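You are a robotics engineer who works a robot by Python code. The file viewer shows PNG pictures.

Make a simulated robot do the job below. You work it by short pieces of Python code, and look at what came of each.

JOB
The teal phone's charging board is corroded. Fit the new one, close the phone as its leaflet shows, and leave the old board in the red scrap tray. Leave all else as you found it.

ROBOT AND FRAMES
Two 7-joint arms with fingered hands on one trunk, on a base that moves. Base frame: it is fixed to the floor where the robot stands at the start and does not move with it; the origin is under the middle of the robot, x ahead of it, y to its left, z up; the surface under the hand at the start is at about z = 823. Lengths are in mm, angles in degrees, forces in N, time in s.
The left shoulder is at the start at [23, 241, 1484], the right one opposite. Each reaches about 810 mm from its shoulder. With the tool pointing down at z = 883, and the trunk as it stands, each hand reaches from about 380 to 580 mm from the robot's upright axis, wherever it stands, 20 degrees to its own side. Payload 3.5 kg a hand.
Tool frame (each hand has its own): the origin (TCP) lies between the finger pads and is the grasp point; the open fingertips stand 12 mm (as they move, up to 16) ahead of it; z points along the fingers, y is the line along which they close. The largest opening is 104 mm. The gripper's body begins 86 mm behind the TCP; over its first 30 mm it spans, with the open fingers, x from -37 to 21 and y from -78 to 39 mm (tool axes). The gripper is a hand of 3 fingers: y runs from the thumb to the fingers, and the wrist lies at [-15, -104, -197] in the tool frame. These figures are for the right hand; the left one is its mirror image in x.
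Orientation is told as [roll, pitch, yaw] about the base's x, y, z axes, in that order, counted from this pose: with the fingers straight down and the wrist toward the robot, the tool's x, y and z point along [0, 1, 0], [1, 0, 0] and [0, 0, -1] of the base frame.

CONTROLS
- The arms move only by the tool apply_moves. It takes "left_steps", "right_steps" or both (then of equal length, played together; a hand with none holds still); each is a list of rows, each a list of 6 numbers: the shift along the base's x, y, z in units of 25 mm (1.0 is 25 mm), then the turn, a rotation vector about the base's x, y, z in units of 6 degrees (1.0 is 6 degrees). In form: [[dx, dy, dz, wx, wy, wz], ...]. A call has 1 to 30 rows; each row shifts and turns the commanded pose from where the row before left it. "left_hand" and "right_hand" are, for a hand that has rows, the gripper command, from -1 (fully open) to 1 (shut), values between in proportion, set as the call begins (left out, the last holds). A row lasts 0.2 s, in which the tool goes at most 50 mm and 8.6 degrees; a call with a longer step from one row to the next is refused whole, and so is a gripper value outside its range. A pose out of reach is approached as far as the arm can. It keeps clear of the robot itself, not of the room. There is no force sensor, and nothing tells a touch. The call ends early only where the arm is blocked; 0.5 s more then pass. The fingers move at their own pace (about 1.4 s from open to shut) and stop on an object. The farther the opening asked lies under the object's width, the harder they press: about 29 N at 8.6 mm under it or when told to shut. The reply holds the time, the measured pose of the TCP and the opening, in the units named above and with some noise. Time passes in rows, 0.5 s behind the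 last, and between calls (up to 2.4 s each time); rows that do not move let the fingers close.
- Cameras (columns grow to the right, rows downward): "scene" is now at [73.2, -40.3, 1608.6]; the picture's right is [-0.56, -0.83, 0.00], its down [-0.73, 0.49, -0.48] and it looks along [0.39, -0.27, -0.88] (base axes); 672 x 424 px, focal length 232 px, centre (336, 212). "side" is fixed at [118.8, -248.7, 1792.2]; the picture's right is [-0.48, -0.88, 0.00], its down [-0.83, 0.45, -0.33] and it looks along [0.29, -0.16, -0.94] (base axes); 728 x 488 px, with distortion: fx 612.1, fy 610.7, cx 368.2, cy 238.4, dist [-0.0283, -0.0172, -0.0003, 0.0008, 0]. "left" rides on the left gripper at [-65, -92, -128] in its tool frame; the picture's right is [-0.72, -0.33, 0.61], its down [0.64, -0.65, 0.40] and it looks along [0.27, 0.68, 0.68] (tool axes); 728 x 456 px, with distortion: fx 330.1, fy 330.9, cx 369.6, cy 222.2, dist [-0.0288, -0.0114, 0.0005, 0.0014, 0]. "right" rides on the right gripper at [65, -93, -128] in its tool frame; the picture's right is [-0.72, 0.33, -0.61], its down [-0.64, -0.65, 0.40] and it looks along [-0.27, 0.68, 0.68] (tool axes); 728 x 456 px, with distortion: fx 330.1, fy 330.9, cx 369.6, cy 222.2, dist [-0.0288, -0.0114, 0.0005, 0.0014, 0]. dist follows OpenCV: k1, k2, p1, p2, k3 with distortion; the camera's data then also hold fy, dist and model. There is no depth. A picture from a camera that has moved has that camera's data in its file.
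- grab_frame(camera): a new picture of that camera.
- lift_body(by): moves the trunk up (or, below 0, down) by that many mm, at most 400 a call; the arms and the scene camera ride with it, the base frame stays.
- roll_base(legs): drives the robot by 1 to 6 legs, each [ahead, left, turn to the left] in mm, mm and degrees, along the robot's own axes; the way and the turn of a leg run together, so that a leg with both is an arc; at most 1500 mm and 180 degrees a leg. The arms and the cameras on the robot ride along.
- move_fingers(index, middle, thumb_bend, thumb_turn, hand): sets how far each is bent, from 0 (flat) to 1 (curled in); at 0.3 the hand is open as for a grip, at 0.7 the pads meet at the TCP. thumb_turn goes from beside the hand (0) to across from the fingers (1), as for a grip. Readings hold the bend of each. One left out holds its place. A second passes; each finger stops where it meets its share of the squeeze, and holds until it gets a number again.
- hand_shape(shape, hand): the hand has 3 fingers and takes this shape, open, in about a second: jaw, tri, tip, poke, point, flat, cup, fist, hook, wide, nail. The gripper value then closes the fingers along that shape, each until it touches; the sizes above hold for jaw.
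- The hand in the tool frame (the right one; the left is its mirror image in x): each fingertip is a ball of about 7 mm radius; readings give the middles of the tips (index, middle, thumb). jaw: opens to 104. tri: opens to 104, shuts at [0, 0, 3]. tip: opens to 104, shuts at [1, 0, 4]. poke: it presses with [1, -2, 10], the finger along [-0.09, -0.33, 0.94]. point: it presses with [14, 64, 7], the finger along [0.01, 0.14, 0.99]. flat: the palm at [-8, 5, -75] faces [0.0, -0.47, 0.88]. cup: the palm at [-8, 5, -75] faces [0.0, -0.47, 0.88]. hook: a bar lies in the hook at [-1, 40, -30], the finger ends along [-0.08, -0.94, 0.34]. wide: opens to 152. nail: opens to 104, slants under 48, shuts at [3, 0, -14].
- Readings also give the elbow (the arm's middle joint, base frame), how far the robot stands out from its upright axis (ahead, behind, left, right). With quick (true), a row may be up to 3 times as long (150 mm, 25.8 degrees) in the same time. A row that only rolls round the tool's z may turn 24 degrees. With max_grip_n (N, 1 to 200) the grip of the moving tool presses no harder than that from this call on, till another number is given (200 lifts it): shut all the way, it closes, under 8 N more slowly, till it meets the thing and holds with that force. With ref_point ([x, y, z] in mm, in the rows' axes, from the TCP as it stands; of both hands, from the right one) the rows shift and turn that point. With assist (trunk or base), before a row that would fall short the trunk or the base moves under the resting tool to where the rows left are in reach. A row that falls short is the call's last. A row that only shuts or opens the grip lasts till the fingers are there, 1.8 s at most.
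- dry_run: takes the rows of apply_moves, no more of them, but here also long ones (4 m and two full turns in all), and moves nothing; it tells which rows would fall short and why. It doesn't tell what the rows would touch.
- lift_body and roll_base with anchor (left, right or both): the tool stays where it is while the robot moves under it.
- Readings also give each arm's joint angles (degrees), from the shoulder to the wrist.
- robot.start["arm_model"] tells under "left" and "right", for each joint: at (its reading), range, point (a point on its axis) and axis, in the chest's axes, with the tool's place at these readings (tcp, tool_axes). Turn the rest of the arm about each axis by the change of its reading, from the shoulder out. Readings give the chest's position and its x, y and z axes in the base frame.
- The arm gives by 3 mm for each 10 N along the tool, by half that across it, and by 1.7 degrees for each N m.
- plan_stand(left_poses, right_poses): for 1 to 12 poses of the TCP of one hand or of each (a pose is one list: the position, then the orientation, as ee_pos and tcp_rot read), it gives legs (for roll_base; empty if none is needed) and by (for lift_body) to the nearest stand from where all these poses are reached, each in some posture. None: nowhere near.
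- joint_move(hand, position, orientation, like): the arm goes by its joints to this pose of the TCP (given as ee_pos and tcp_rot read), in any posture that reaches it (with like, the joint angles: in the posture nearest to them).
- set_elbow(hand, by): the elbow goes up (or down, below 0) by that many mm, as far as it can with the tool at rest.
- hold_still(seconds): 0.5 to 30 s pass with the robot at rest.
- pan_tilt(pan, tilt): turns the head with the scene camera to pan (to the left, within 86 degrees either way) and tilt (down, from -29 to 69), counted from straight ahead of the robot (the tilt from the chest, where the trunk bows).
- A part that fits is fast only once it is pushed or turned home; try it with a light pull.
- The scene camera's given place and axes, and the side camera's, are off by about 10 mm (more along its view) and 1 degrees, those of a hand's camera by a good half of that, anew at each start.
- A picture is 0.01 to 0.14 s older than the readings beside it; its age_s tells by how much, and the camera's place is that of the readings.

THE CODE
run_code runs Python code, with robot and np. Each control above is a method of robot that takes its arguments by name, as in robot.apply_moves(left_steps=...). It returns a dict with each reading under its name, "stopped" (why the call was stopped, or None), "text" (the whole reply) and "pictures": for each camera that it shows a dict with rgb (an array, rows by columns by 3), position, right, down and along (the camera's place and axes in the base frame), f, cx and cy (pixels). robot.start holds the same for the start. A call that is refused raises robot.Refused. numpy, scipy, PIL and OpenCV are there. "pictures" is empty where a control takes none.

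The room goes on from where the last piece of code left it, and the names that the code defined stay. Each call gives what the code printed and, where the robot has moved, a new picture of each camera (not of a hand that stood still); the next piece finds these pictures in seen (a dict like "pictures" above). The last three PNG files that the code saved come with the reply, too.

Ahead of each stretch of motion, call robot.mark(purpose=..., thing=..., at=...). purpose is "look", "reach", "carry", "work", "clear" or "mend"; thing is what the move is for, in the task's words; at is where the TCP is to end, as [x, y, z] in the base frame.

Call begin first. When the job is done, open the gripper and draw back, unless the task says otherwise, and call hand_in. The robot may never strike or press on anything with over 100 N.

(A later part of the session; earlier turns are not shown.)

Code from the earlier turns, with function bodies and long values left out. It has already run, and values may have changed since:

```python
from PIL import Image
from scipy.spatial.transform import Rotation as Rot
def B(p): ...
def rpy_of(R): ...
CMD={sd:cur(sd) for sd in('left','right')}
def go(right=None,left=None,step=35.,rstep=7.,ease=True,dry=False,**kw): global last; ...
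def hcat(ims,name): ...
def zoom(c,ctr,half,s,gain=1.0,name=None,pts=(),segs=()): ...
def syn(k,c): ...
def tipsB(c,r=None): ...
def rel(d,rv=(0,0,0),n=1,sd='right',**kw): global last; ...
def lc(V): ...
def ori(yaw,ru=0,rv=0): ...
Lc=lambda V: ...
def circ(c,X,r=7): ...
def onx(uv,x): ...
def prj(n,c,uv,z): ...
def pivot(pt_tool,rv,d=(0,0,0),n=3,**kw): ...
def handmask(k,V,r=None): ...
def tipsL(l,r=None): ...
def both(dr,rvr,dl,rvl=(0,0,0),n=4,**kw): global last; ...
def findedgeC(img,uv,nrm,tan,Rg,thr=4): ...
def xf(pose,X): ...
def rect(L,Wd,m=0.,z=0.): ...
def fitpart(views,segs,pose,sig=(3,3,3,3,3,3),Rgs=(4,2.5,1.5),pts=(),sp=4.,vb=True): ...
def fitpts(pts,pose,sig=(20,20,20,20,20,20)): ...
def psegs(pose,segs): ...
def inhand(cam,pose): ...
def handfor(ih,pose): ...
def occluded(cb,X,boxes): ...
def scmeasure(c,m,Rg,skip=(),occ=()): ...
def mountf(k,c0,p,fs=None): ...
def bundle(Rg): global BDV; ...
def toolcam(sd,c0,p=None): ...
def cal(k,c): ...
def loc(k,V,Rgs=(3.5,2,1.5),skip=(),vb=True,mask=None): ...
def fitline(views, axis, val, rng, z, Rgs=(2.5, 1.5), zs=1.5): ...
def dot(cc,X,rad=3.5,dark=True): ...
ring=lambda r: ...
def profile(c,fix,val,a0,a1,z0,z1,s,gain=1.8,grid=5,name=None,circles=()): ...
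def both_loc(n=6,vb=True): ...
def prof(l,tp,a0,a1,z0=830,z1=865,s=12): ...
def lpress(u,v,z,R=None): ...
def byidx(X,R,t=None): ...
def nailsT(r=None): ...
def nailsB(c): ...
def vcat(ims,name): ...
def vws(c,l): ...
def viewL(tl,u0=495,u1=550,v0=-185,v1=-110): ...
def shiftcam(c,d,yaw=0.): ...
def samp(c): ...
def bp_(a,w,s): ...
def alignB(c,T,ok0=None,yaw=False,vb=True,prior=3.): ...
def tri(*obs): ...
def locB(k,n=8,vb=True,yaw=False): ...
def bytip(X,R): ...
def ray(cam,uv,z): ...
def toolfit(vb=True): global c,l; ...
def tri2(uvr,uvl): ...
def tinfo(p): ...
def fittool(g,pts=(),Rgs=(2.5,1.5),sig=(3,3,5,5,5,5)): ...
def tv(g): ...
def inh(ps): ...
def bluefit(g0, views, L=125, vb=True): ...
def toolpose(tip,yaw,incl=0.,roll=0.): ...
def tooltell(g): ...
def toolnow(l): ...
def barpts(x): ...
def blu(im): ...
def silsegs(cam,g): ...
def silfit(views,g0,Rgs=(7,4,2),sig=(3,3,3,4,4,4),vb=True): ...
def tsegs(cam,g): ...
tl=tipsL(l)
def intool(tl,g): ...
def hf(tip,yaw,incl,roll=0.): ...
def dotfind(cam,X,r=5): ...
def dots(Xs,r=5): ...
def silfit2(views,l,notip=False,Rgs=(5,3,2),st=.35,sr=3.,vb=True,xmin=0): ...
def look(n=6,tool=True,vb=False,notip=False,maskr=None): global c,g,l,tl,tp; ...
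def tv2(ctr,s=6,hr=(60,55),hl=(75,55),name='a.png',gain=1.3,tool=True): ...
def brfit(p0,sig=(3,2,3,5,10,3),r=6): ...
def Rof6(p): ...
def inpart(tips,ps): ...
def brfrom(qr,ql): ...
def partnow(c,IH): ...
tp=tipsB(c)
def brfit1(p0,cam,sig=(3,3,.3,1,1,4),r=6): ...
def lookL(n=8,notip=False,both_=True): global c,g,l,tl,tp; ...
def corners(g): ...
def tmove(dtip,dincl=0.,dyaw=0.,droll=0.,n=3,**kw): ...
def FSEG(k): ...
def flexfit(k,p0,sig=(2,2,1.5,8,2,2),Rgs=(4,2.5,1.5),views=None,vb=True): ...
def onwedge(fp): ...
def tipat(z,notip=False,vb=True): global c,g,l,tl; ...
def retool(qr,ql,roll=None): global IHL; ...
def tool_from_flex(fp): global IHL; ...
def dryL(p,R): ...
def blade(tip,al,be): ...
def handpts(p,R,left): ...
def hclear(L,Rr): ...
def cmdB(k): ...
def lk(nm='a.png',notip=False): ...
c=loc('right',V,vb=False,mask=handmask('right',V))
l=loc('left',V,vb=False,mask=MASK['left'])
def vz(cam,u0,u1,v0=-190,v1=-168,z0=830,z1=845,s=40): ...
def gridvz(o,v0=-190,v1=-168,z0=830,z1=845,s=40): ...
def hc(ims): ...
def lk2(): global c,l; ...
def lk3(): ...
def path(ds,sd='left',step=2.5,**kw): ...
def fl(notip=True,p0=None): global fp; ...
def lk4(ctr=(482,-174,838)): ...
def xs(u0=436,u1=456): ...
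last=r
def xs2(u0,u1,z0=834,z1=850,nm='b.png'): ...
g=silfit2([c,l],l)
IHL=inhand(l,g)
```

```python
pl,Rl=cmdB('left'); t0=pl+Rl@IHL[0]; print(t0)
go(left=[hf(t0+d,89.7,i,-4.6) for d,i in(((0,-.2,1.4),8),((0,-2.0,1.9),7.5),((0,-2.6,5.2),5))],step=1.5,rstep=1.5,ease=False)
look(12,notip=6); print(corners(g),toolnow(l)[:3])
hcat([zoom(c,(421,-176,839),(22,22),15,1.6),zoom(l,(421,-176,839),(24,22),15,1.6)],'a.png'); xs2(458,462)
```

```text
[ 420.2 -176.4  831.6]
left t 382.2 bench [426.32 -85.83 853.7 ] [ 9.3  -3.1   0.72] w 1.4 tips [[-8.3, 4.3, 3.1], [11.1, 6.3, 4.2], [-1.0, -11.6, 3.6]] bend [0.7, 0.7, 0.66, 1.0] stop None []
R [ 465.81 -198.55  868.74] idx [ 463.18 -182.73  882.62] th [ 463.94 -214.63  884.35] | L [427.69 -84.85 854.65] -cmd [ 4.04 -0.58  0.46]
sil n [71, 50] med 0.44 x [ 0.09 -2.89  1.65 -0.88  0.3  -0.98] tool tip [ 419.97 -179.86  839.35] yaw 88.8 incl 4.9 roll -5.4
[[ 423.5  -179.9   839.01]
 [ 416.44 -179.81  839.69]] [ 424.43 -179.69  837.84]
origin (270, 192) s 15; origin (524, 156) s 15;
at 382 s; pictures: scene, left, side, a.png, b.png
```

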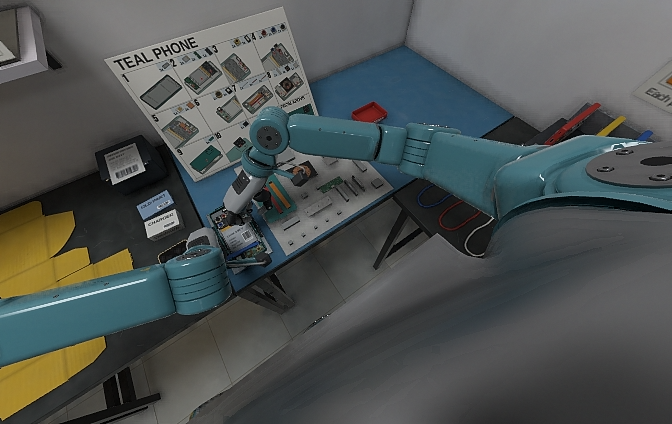

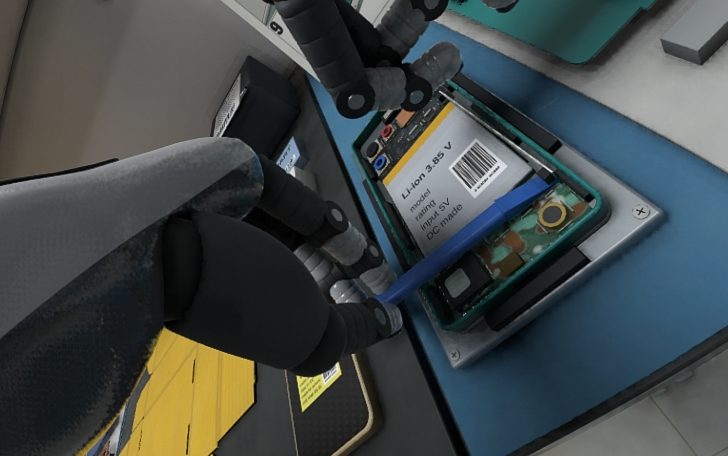

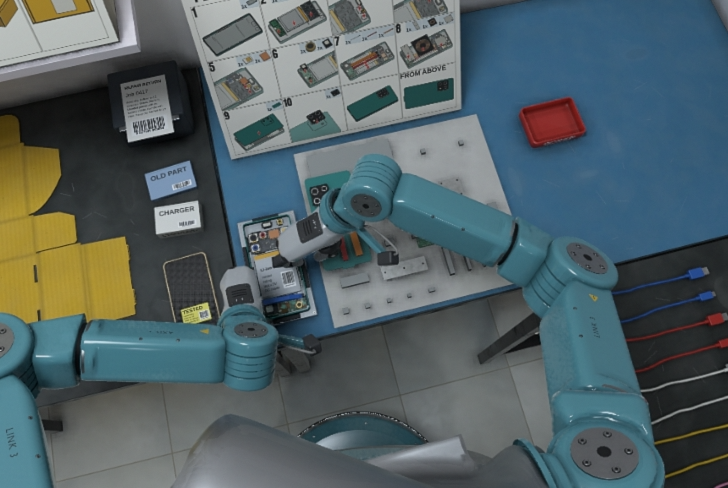

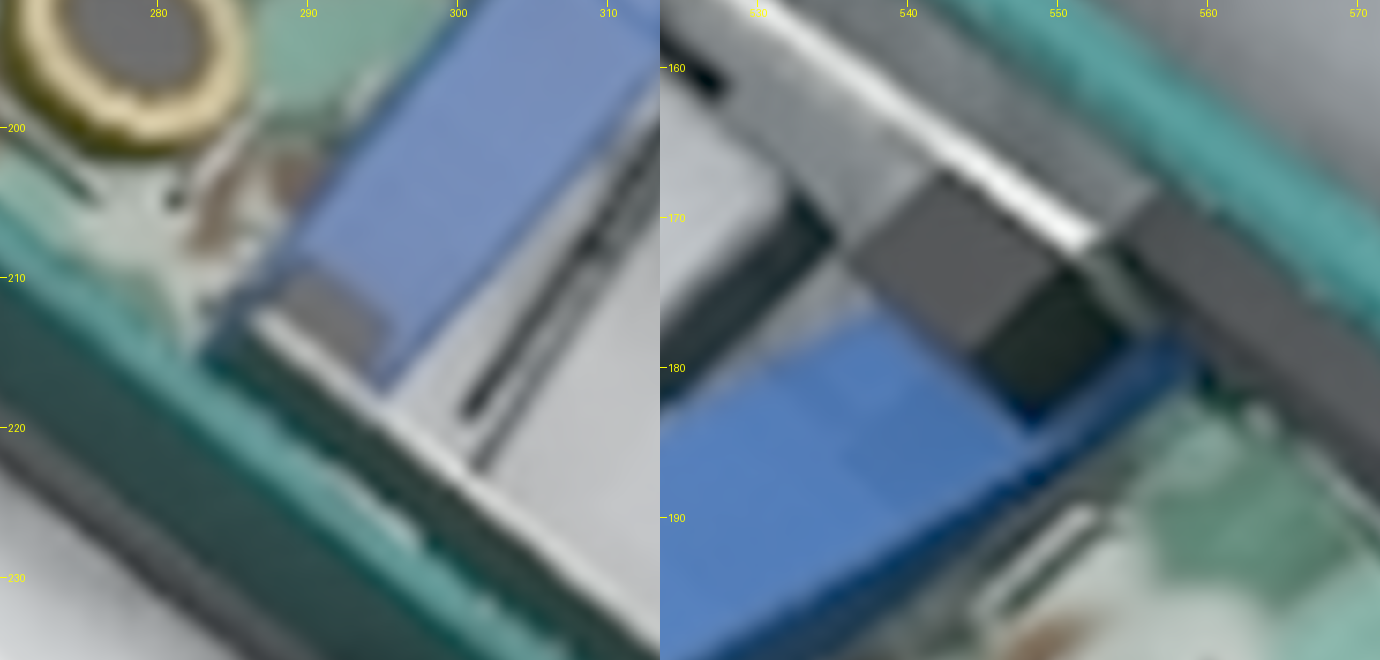

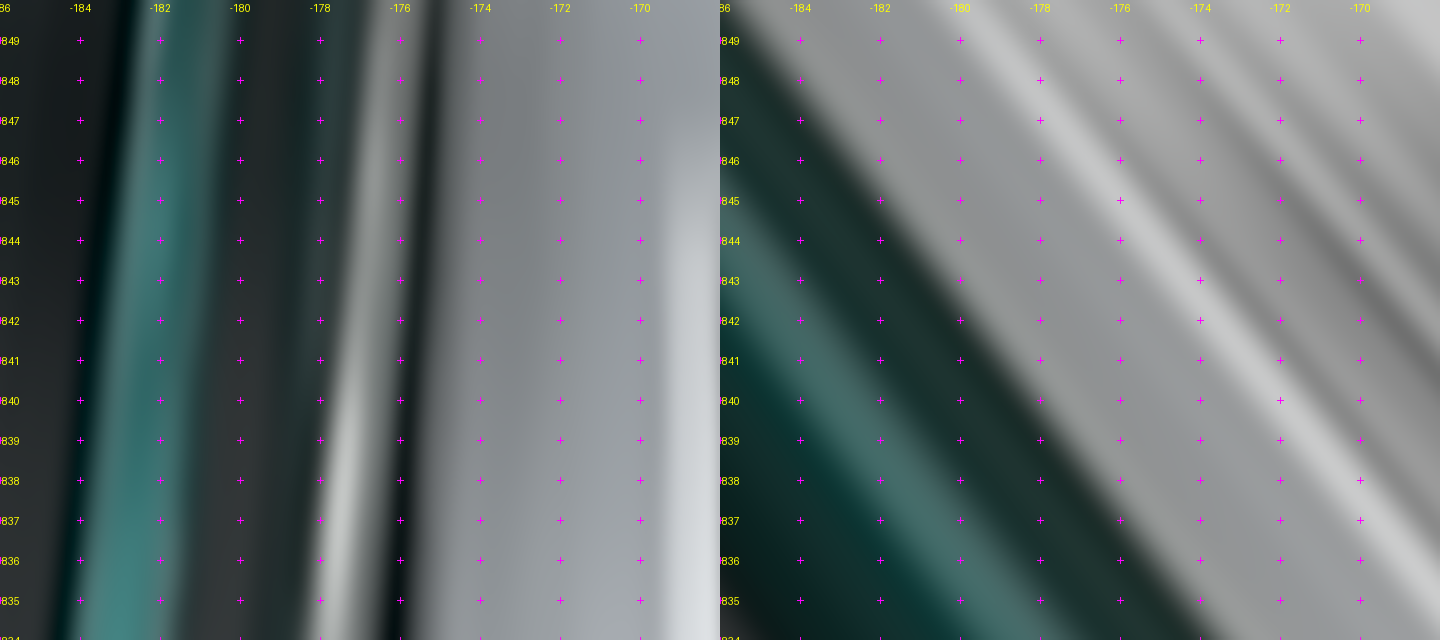

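```python
print(last['text'][:420])
look(12,tool=False,vb=True)
g=silfit2([c,l],l,notip=6,st=.3,sr=6.,Rgs=(8,5,3,2)); tooltell(toolnow(l)); intool(tl,g)
hcat([zoom(c,(335,165),(70,62),5,1.5,segs=tsegs(c,g)),zoom(l,(465,240),(100,75),4,1.5,segs=tsegs(l,g))],'a.png')
```

```text
time_s: 382.2
left_ee_pos: [390.2, -192.0, 853.7]
left_tcp_rot: [9.3, -3.1, -14.1]
left_width: 1.4
left_shape: jaw
left_bend: [0.7, 0.7, 0.66, 1.0]
left_fingertips: [[-8.3, 4.3, 3.1], [11.1, 6.3, 4.2], [-1.0, -11.6, 3.6]]
left_joint angles: [78.1, 22.1, -109.2, 120.8, 24.9, -97.0, 103.9]
left_elbow: [383.1, 67.1, 1122.3]
right_ee_pos: [399.2, -312.2, 867.3]
right_tcp_rot: [-0.1, -0.1, 74.9]
right_width: 17.4
right_sh
right n 41 med 0.09 sd [0.21 0.16 0.18] TCP [ 465.79 -198.55  868.72] [ 0.    0.05 89.76] -cmd [-2.21  1.45  0.72]
left n 48 med 0.09 sd [0.16 0.14 0.11] TCP [427.7  -84.85 854.65] [ 9.15 -3.12  0.59] -cmd [ 4.04 -0.58  0.46]
R [ 465.79 -198.55  868.72] idx [ 463.16 -182.73  882.61] th [ 463.92 -214.63  884.33] | L [427.7  -84.85 854.65] -cmd [ 4.04 -0.58  0.46]
sil n [72, 49] med 0.43 x [ 0.03 -2.71  1.36 -0.98  0.04 -1.15] tool tip [ 419.87 -179.81  839.51] yaw 88.7 incl 4.6 roll -5.5
tool tip [ 424.43 -179.69  837.84] yaw 89.8 incl 4.6 roll -4.5
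[[-88.17, 9.94, 4.95], [-107.66, 11.12, 5.62], [-94.88, -6.06, 2.66]]
origin (265, 103) s 5; origin (365, 165) s 4;
at 382 s; pictures: a.png
```

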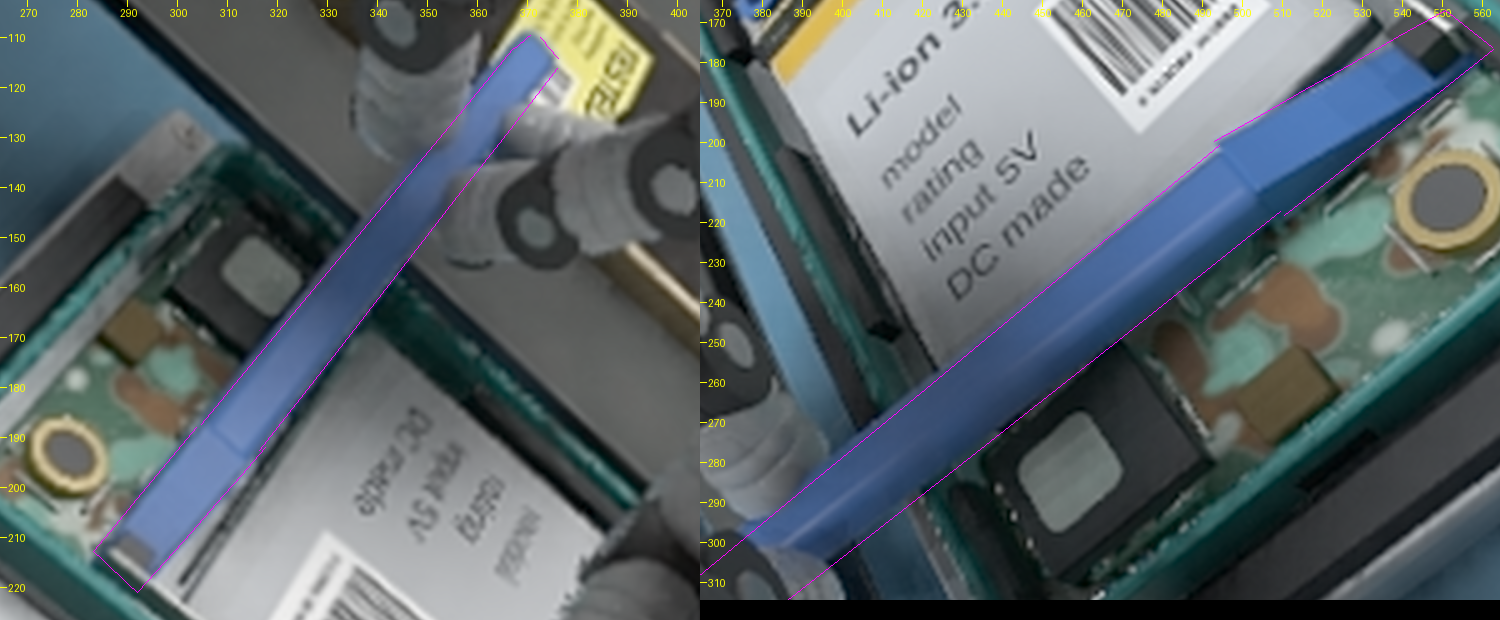

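```python
look(20,tool=False)
hcat([zoom(c,(300,200),(22,22),15,1.5),zoom(l,(528,195),(38,28),11,1.5)],'a.png')
m=toolnow(l); print(xf(m,[(0,-3.55,0),(-24,-3.55,7),(-24,3.55,7)]))
```

```text
R [ 465.81 -198.56  868.74] idx [ 463.18 -182.73  882.63] th [ 463.94 -214.63  884.36] | L [427.69 -84.85 854.65] -cmd [ 4.04 -0.58  0.46]
origin (278, 178) s 15; origin (490, 167) s 11; [[ 420.89 -179.7   838.12]
 [ 421.52 -156.35  847.02]
 [ 428.59 -156.33  846.46]]
at 382 s; pictures: a.png
```

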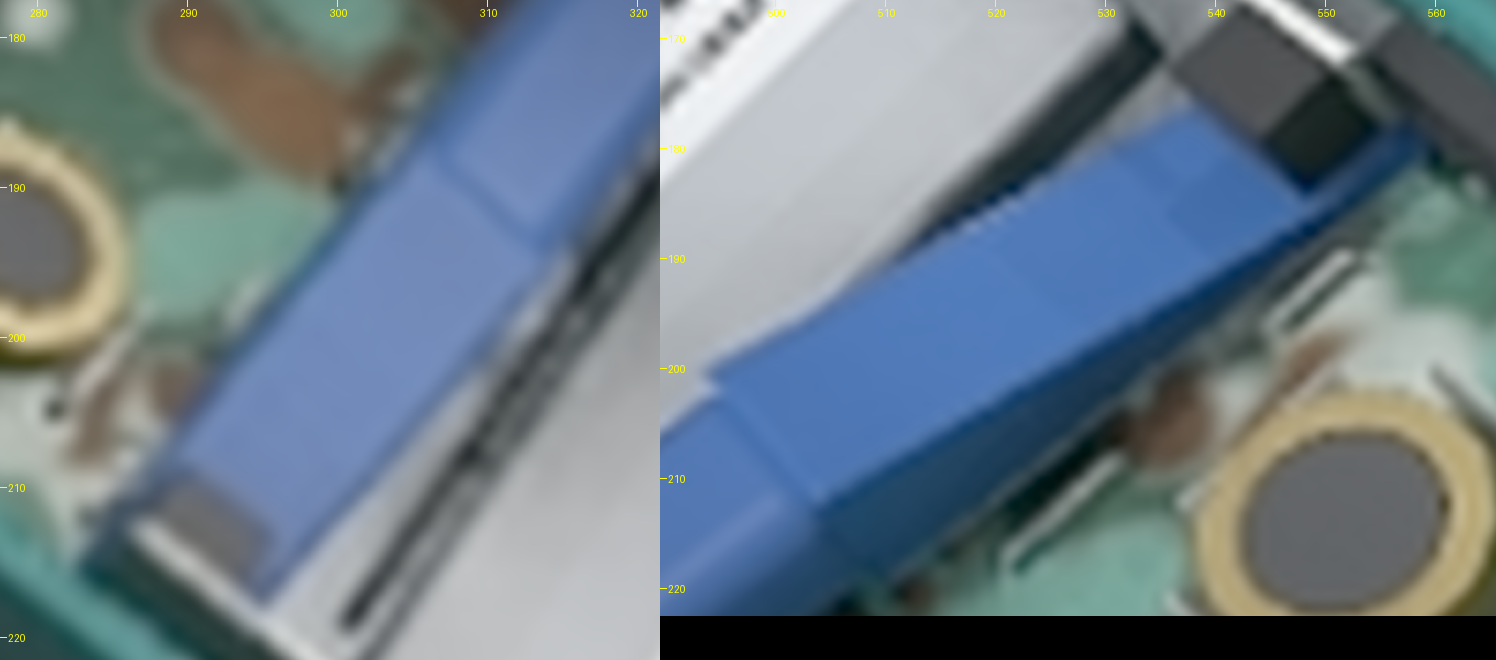

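```python
print('tip near',tri2((282.8,215.5),(558.3,178.5)))
print('root near',tri2((306.3,187.5),(503.3,212.3)),'root far',tri2((314.3,195),(493.3,200.8)))
print('plug',tri2((289.7,208.3),(544.3,179.5)),tri2((296,213.3),(535.7,173.3)))
print(tl)
```

```text
tip near (array([ 417.94, -178.89,  837.34]), [0.81, 0.81])
root near (array([ 418.27, -156.23,  845.  ]), [0.79, 0.79]) root far (array([ 425.23, -156.56,  845.22]), [1.09, 1.09])
plug (array([ 418.26, -175.24,  842.39]), [0.96, 0.96]) (array([ 423.05, -174.98,  842.28]), [1.03, 1.03])
[[432.31 -92.51 850.51]
 [433.99 -73.16 852.61]
 [416.32 -85.39 850.31]]
at 382 s; pictures: none, as the robot has not moved
```

```python
print(l['dv'],c['dv'])
lb=locB('left',10)
print('plug',tri((c,ray(c,(289.7,208.3),838)),(lb,ray(lb,(544.3,179.5),838))))
print('tip',tri((c,ray(c,(282.8,215.5),838)),(lb,ray(lb,(558.3,178.5),838))),'root',tri((c,ray(c,(306.3,187.5),838)),(lb,ray(lb,(503.3,212.3),838))))
tooltell(toolnow(lb))
```

```text
[-0.48 -0.92  0.12 -0.03 -0.03 -0.03] [-0.05  0.19 -0.21 -0.01  0.01  0.02]
batt fit d [-2.51 -0.23  0.81 -0.  ] rms 0.30 used 0.98
left TCP [424.41 -84.87 854.83] [ 9.14 -3.1   0.54] -cmd [ 0.76 -0.59  0.64]
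plug (array([ 417.56, -174.76,  840.49]), [0.2, 0.2])
tip (array([ 417.19, -178.46,  835.43]), [0.38, 0.38]) root (array([ 417.7 , -155.33,  842.87]), [0.28, 0.28])
tool tip [ 421.06 -179.7   838.04] yaw 89.8 incl 4.6 roll -4.5
at 382 s; pictures: none, as the robot has not moved
```

```python
l=lb; tl=tipsL(l); g=silfit2([c,l],l,notip=6,st=.5,sr=6.,Rgs=(6,4,3,2)); intool(tl,g); print(xf(g,[(0,-3.55,0),(-24,-3.55,7),(-24,3.55,7),(-74,0,0)]))
hcat([zoom(c,(335,165),(70,62),5,1.5,segs=tsegs(c,g)),zoom(l,(465,240),(100,75),4,1.5,segs=tsegs(l,g))],'a.png')
```

```text
sil n [76, 53] med 0.39 x [ 0.11  0.17 -0.35 -0.9   2.94 -0.02] tool tip [ 420.7  -179.08  832.86] yaw 89.5 incl 7.6 roll -5.4
[[-88.22, 6.9, 6.95], [-107.69, 8.47, 6.63], [-95.13, -8.97, 4.32]]
[[ 417.16 -179.1   833.19]
 [ 418.04 -156.23  843.26]
 [ 425.1  -156.21  842.59]
 [ 421.37 -105.73  842.61]]
origin (265, 103) s 5; origin (365, 165) s 4;
at 382 s; pictures: a.png
```

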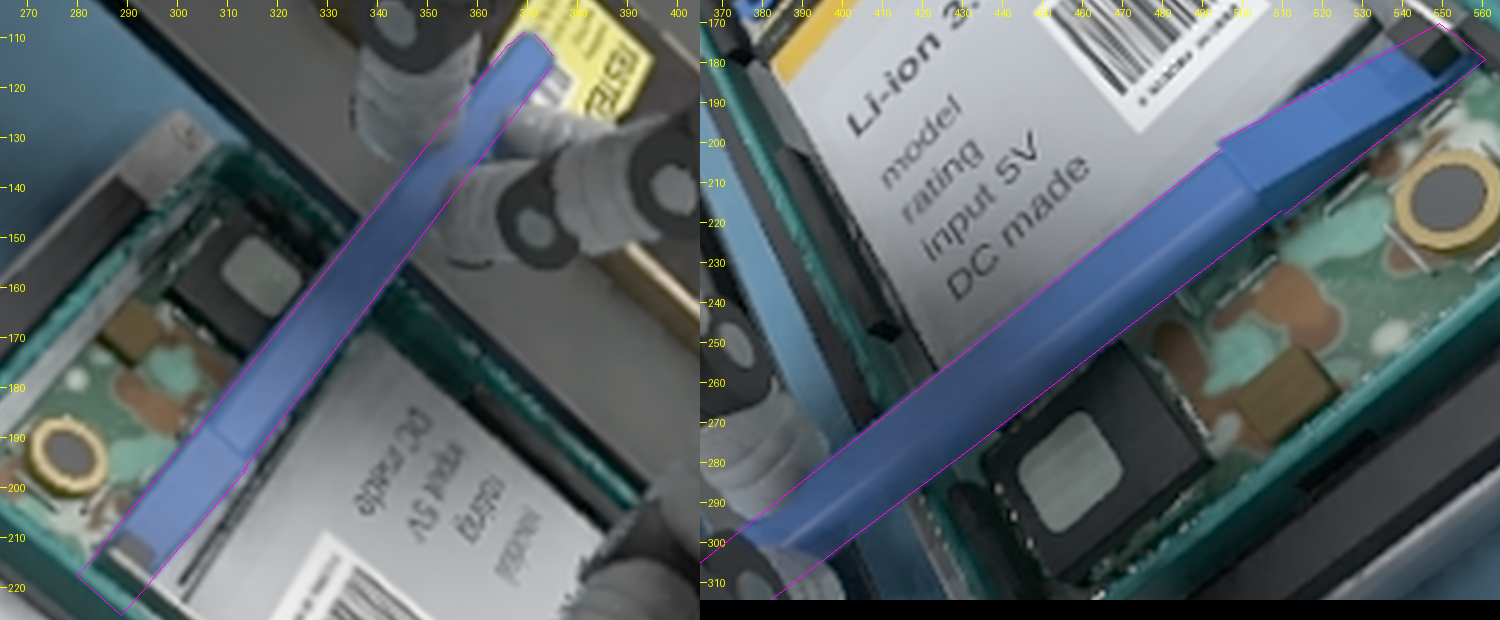

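```python
def lookP(n=10,notip=False,tool=True,sr=5.):
    global c,l,tp,tl,g
    c=locB('right',n,vb=False); l=locB('left',n,vb=False); tp=tipsB(c); tl=tipsL(l)
    print('R',c['tcp'],'idx',tp[0],'th',tp[2],'| L',l['tcp'],'-cmd',l['tcp']-B(CMD['left'][0]),'model',toolnow(l)[:3])
    if tool: g=silfit2([c,l],l,notip=notip,st=.5,sr=sr,Rgs=(6,4,3,2))
path([(0,.3,-2.5),(0,1.6,0),(0,0,4.0)],step=1.3)
lookP(notip=6)
hcat([zoom(c,(421,-176,839),(22,22),15,1.6),zoom(l,(421,-176,839),(24,22),15,1.6)],'a.png')
```

```text
left t 384.1 bench [423.33 -83.52 854.7 ] [ 9.2  -3.1   0.72] w 0.9 tips [[-8.3, 4.3, 3.1], [11.1, 6.3, 4.2], [-1.0, -11.6, 3.6]] bend [0.7, 0.7, 0.66, 1.0] stop None []
R [ 465.77 -199.01  868.98] idx [ 463.13 -183.19  882.86] th [ 463.91 -215.09  884.59] | L [423.12 -82.45 856.03] -cmd [-0.54 -0.07  0.34] model [ 419.95 -177.25  839.04]
sil n [78, 55] med 0.39 x [ 0.57  0.15 -0.44 -1.96  2.68  0.25] tool tip [ 419.93 -177.15  834.13] yaw 89.9 incl 7.5 roll -6.4
origin (270, 192) s 15; origin (522, 147) s 15;
at 384 s; pictures: scene, side, a.png
```

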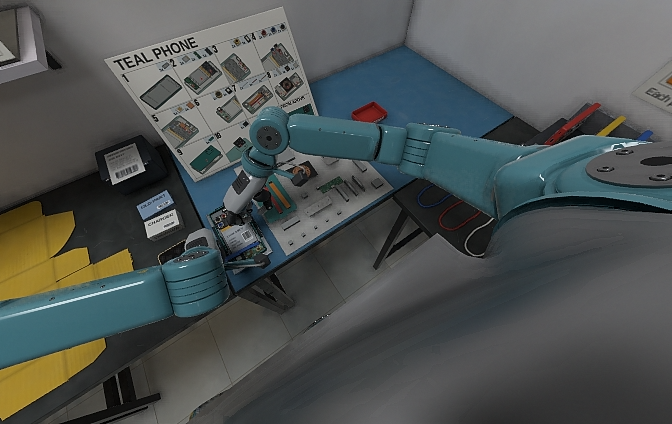

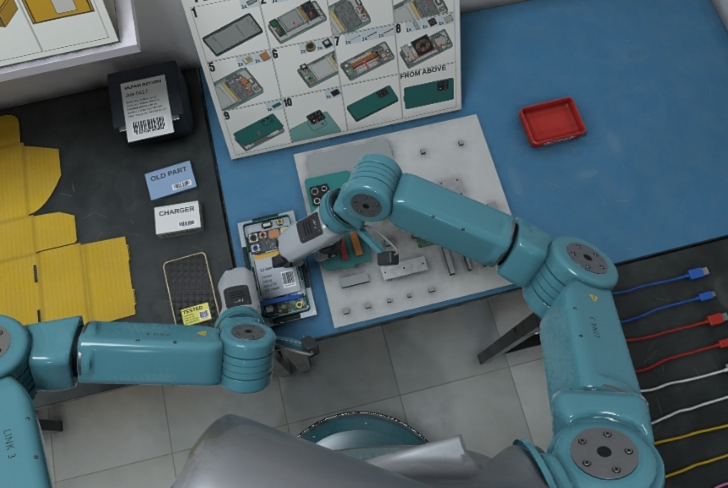

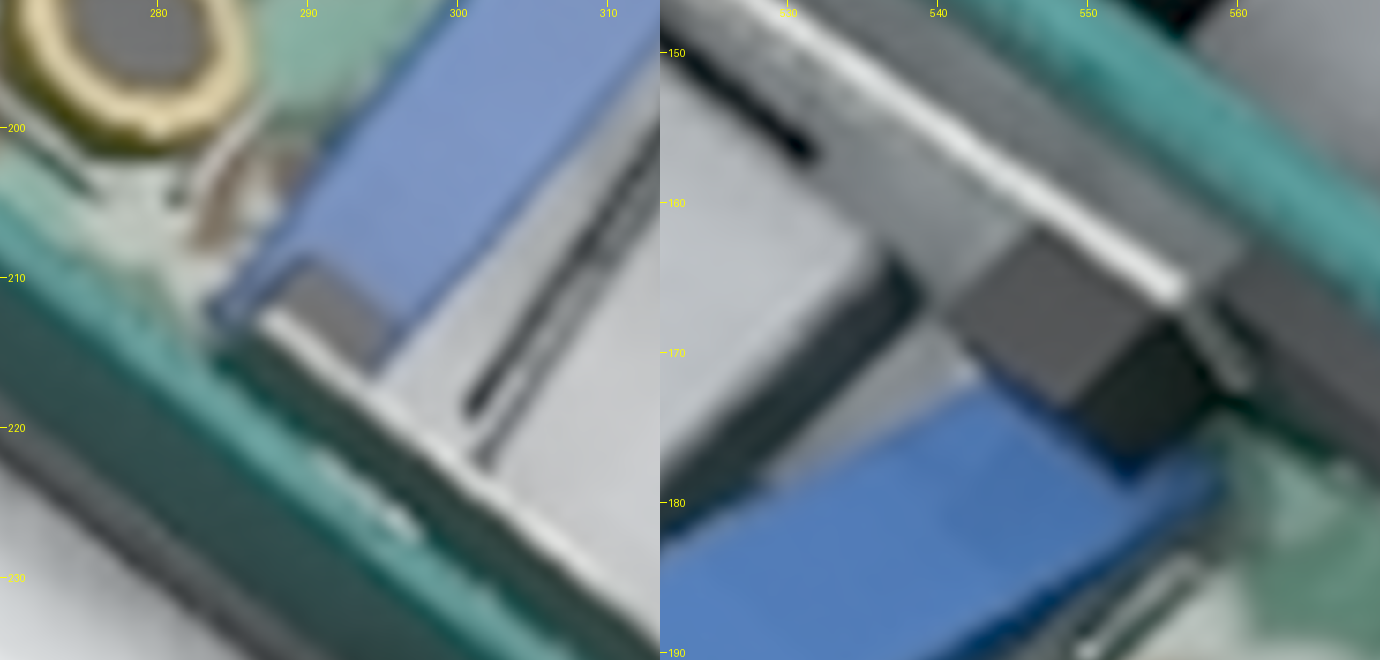

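```python
syn('left',l)
import copy
p,R=cmdB('left'); T=R@IHL[1]; print(Rot.from_matrix(T).as_rotvec(degrees=True))
t0=p+R@IHL[0]; Lt=hf(t0+[0,-.8,-2.2],89.8,6.5,-4.6+22); print(dryL(*Lt)[:60],hclear(Lt,cmdB('right'))[0])
go(left=[hf(t0+[0,-.8,-2.5],89.8,6.5,-4.6),Lt],step=3,rstep=4,ease=False)
lookP(notip=6)
hcat([zoom(c,(421,-176,839),(22,22),15,1.6),zoom(l,(421,-176,839),(24,22),15,1.6)],'a.png')
```

```text
[  0.19   7.28 -89.84]
every row is in reach
left fingertips at the last pose, as n 30.0
left t 385.7 bench [421.04 -84.23 857.3 ] [ 11.6  -24.6   -2.48] w 0.9 tips [[-8.3, 4.3, 3.1], [11.1, 6.3, 4.2], [-1.0, -11.6, 3.6]] bend [0.7, 0.7, 0.66, 1.0] stop None []
R [ 465.19 -200.48  870.64] idx [ 462.55 -184.66  884.53] th [ 463.33 -216.56  886.25] | L [419.32 -84.27 857.49] -cmd [-0.31 -0.42  0.34] model [ 419.14 -178.45  837.04]
sil n [83, 54] med 0.37 x [ 0.16 -0.2   0.26  2.11  1.61  0.  ] tool tip [ 419.84 -178.22  834.75] yaw 90.0 incl 8.1 roll 19.1
origin (271, 192) s 15; origin (516, 146) s 15;
at 386 s; pictures: scene, left, side, a.png
```

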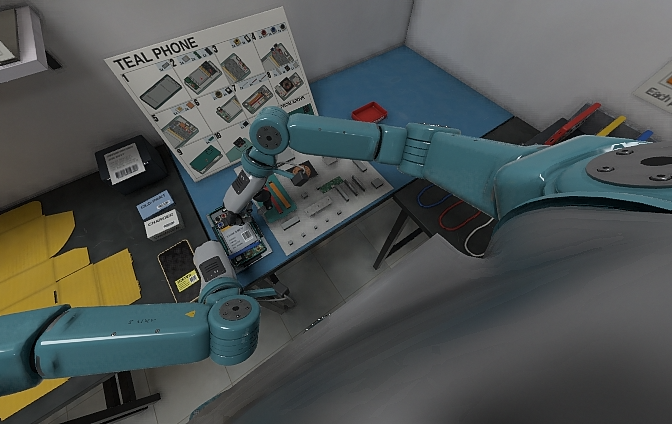

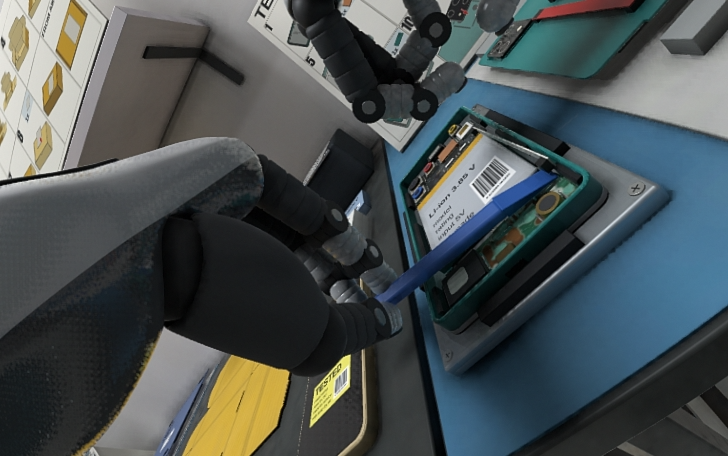

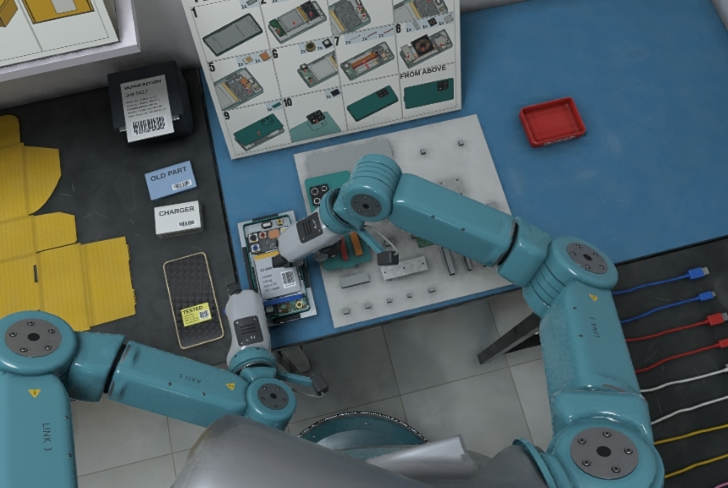

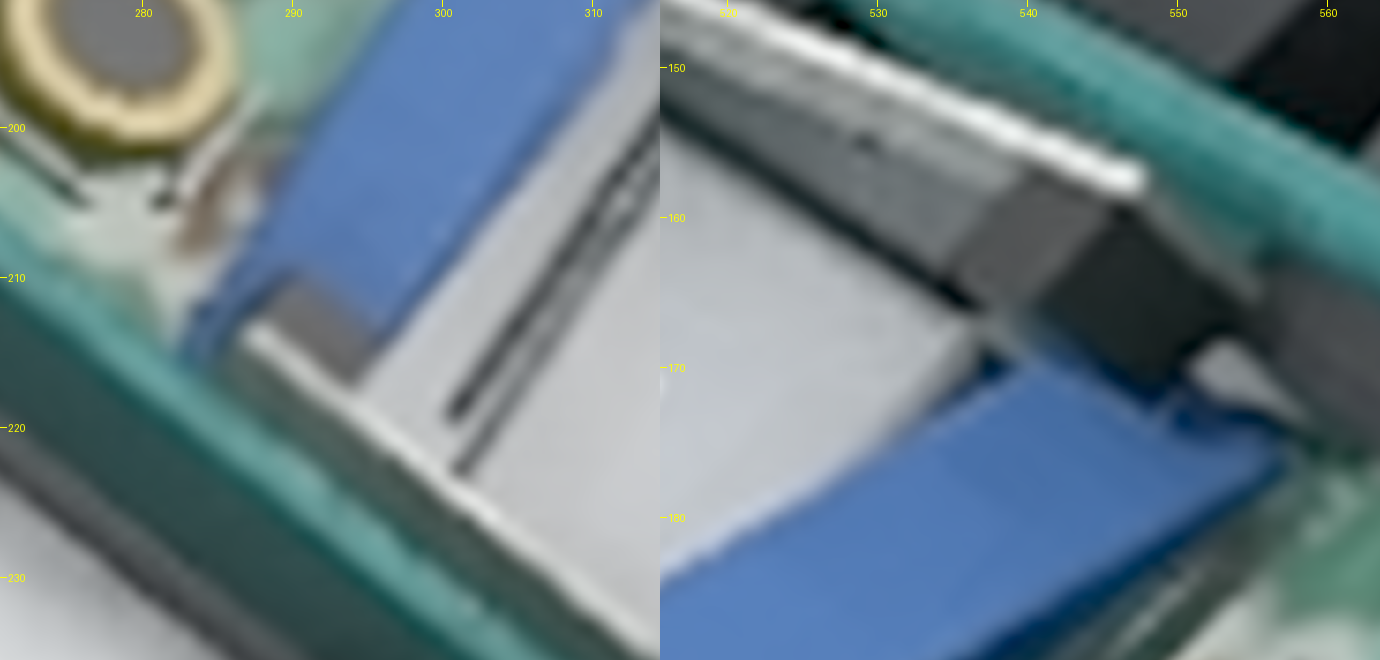

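```python
import inspect
lookP(12,notip=True)
tooltell(g)
im1=zoom(c,(465,-176,837),(110,60),5,gain=1.2,name='a.png')
im2=zoom(l,(440,-176,837),(90,60),6,gain=1.2,name='b.png')
s_=robot.grab_frame(camera='side')['pictures']['side']
Image.fromarray(np.hstack([c['rgb'],l['rgb']])).save('c.png')
```

```text
R [ 465.19 -200.46  870.64] idx [ 462.55 -184.64  884.52] th [ 463.33 -216.54  886.25] | L [419.53 -84.22 857.39] -cmd [-0.09 -0.37  0.24] model [ 419.36 -178.39  836.94]
sil n [83, 59] med 0.35 x [ 0.23 -0.37  0.43  2.3   1.62  0.02] tool tip [ 419.88 -178.24  834.75] yaw 90.0 incl 8.1 roll 19.3
tool tip [ 419.88 -178.24  834.75] yaw 90.0 incl 8.1 roll 19.3
origin (235, 199) s 5; origin (434, 98) s 6;
at 386 s; pictures: a.png, b.png, c.png
```

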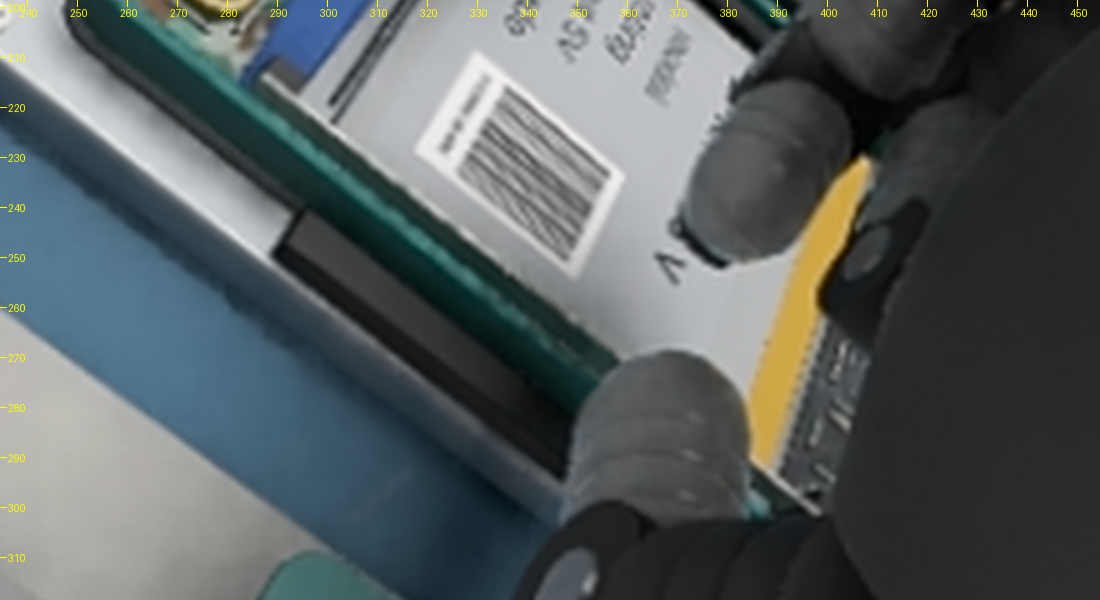

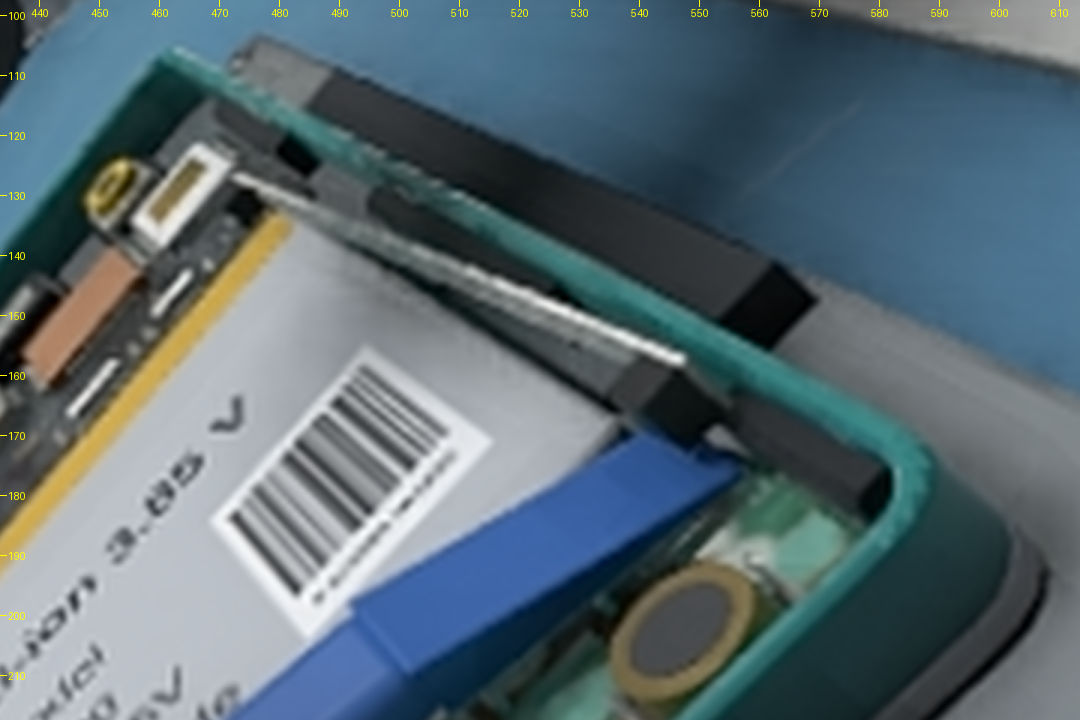

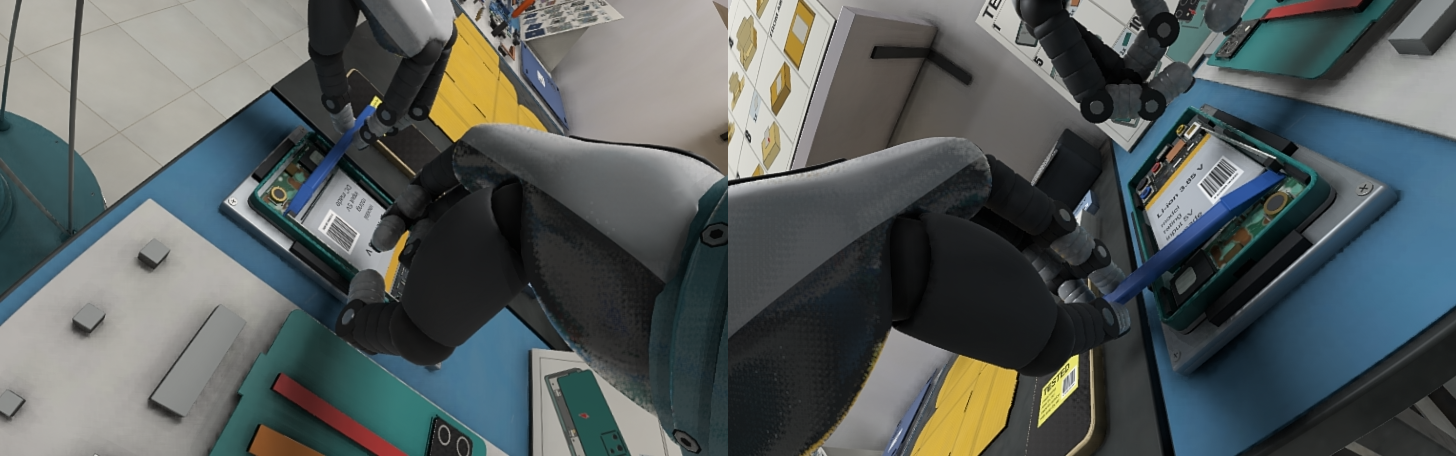

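```python
im1=zoom(c,(290,215),(20,16),22,gain=1.3)
im2=zoom(l,(545,165),(20,16),22,gain=1.5)
hcat([im1,im2],'a.png')
im3=zoom(c,(395,296),(20,16),22,gain=1.3)
im4=zoom(l,(480,131),(20,16),22,gain=1.5)
hcat([im3,im4],'b.png')
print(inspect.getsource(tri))
```

```text
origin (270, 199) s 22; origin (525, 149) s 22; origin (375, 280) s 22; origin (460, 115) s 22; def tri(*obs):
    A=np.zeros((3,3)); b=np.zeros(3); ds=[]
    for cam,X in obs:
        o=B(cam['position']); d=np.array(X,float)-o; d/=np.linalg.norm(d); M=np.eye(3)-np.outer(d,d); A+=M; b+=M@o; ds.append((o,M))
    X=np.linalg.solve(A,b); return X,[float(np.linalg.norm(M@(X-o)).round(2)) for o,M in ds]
at 386 s; pictures: a.png, b.png
```

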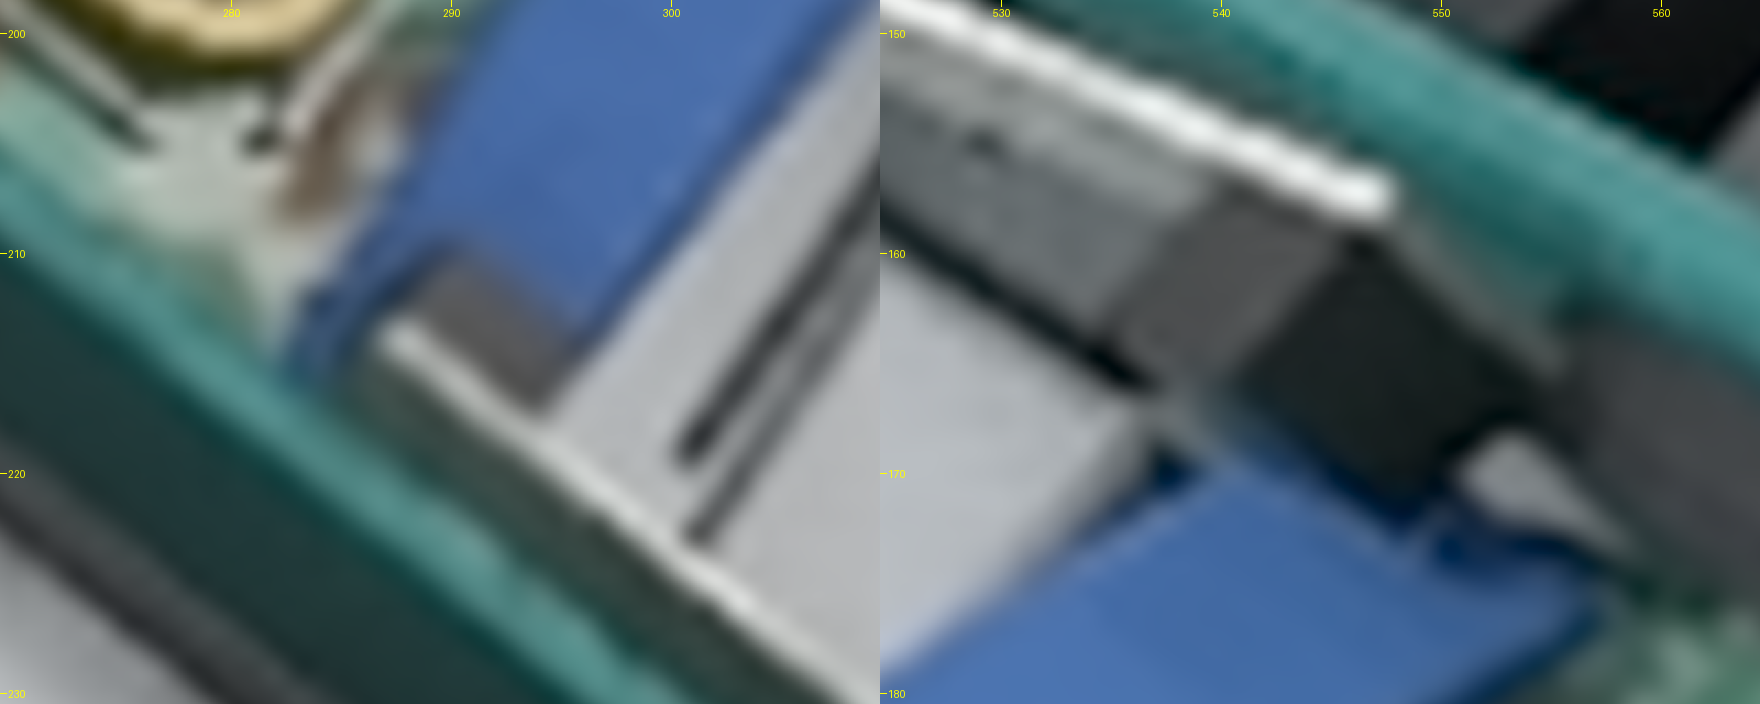

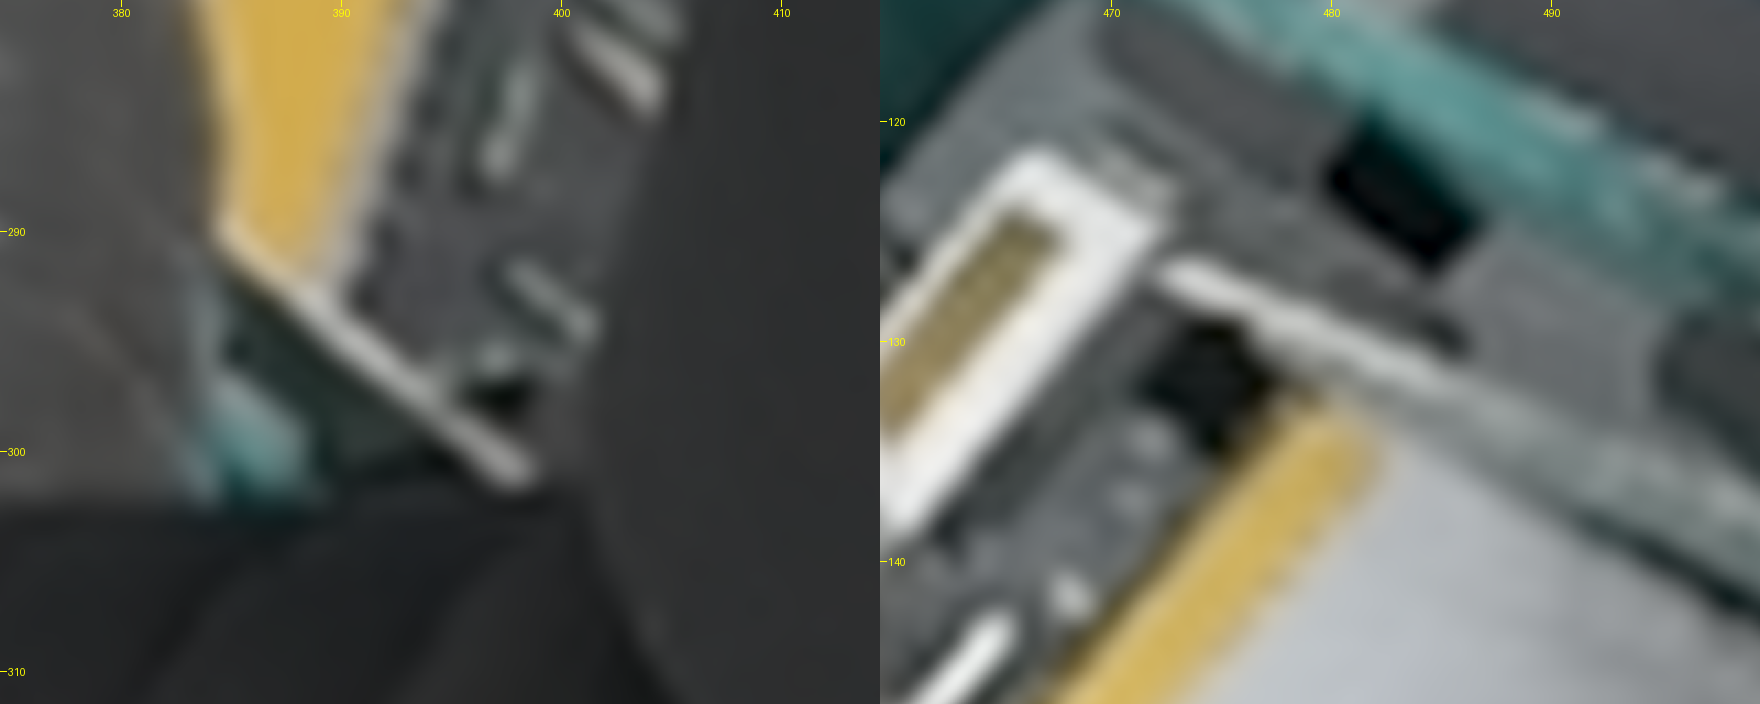

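```python
print('near',tri2((287.0,213.4),(547.2,157.6)))
print('far',tri2((398.6,301.3),(472.3,126.5)))
xs2(417,423)
print(cmdB('left'),rpy_of(CMD['left'][1]) if 1 else '')
print(IHL)
```

```text
near (array([ 417.74, -180.34,  842.11]), [0.19, 0.19])
far (array([ 514.46, -175.21,  838.13]), [0.59, 0.59])
(array([419.63, -83.85, 857.15]), array([[-0.05,  0.91,  0.42],
       [ 0.98, -0.03,  0.18],
       [ 0.18,  0.42, -0.89]])) [ 11.24 -24.89 -16.9 ]
(array([-96.22,  -5.15,   1.27]), array([[-1.  , -0.03,  0.08],
       [-0.02,  0.99,  0.13],
       [-0.08,  0.13, -0.99]]))
at 386 s; pictures: b.png
```

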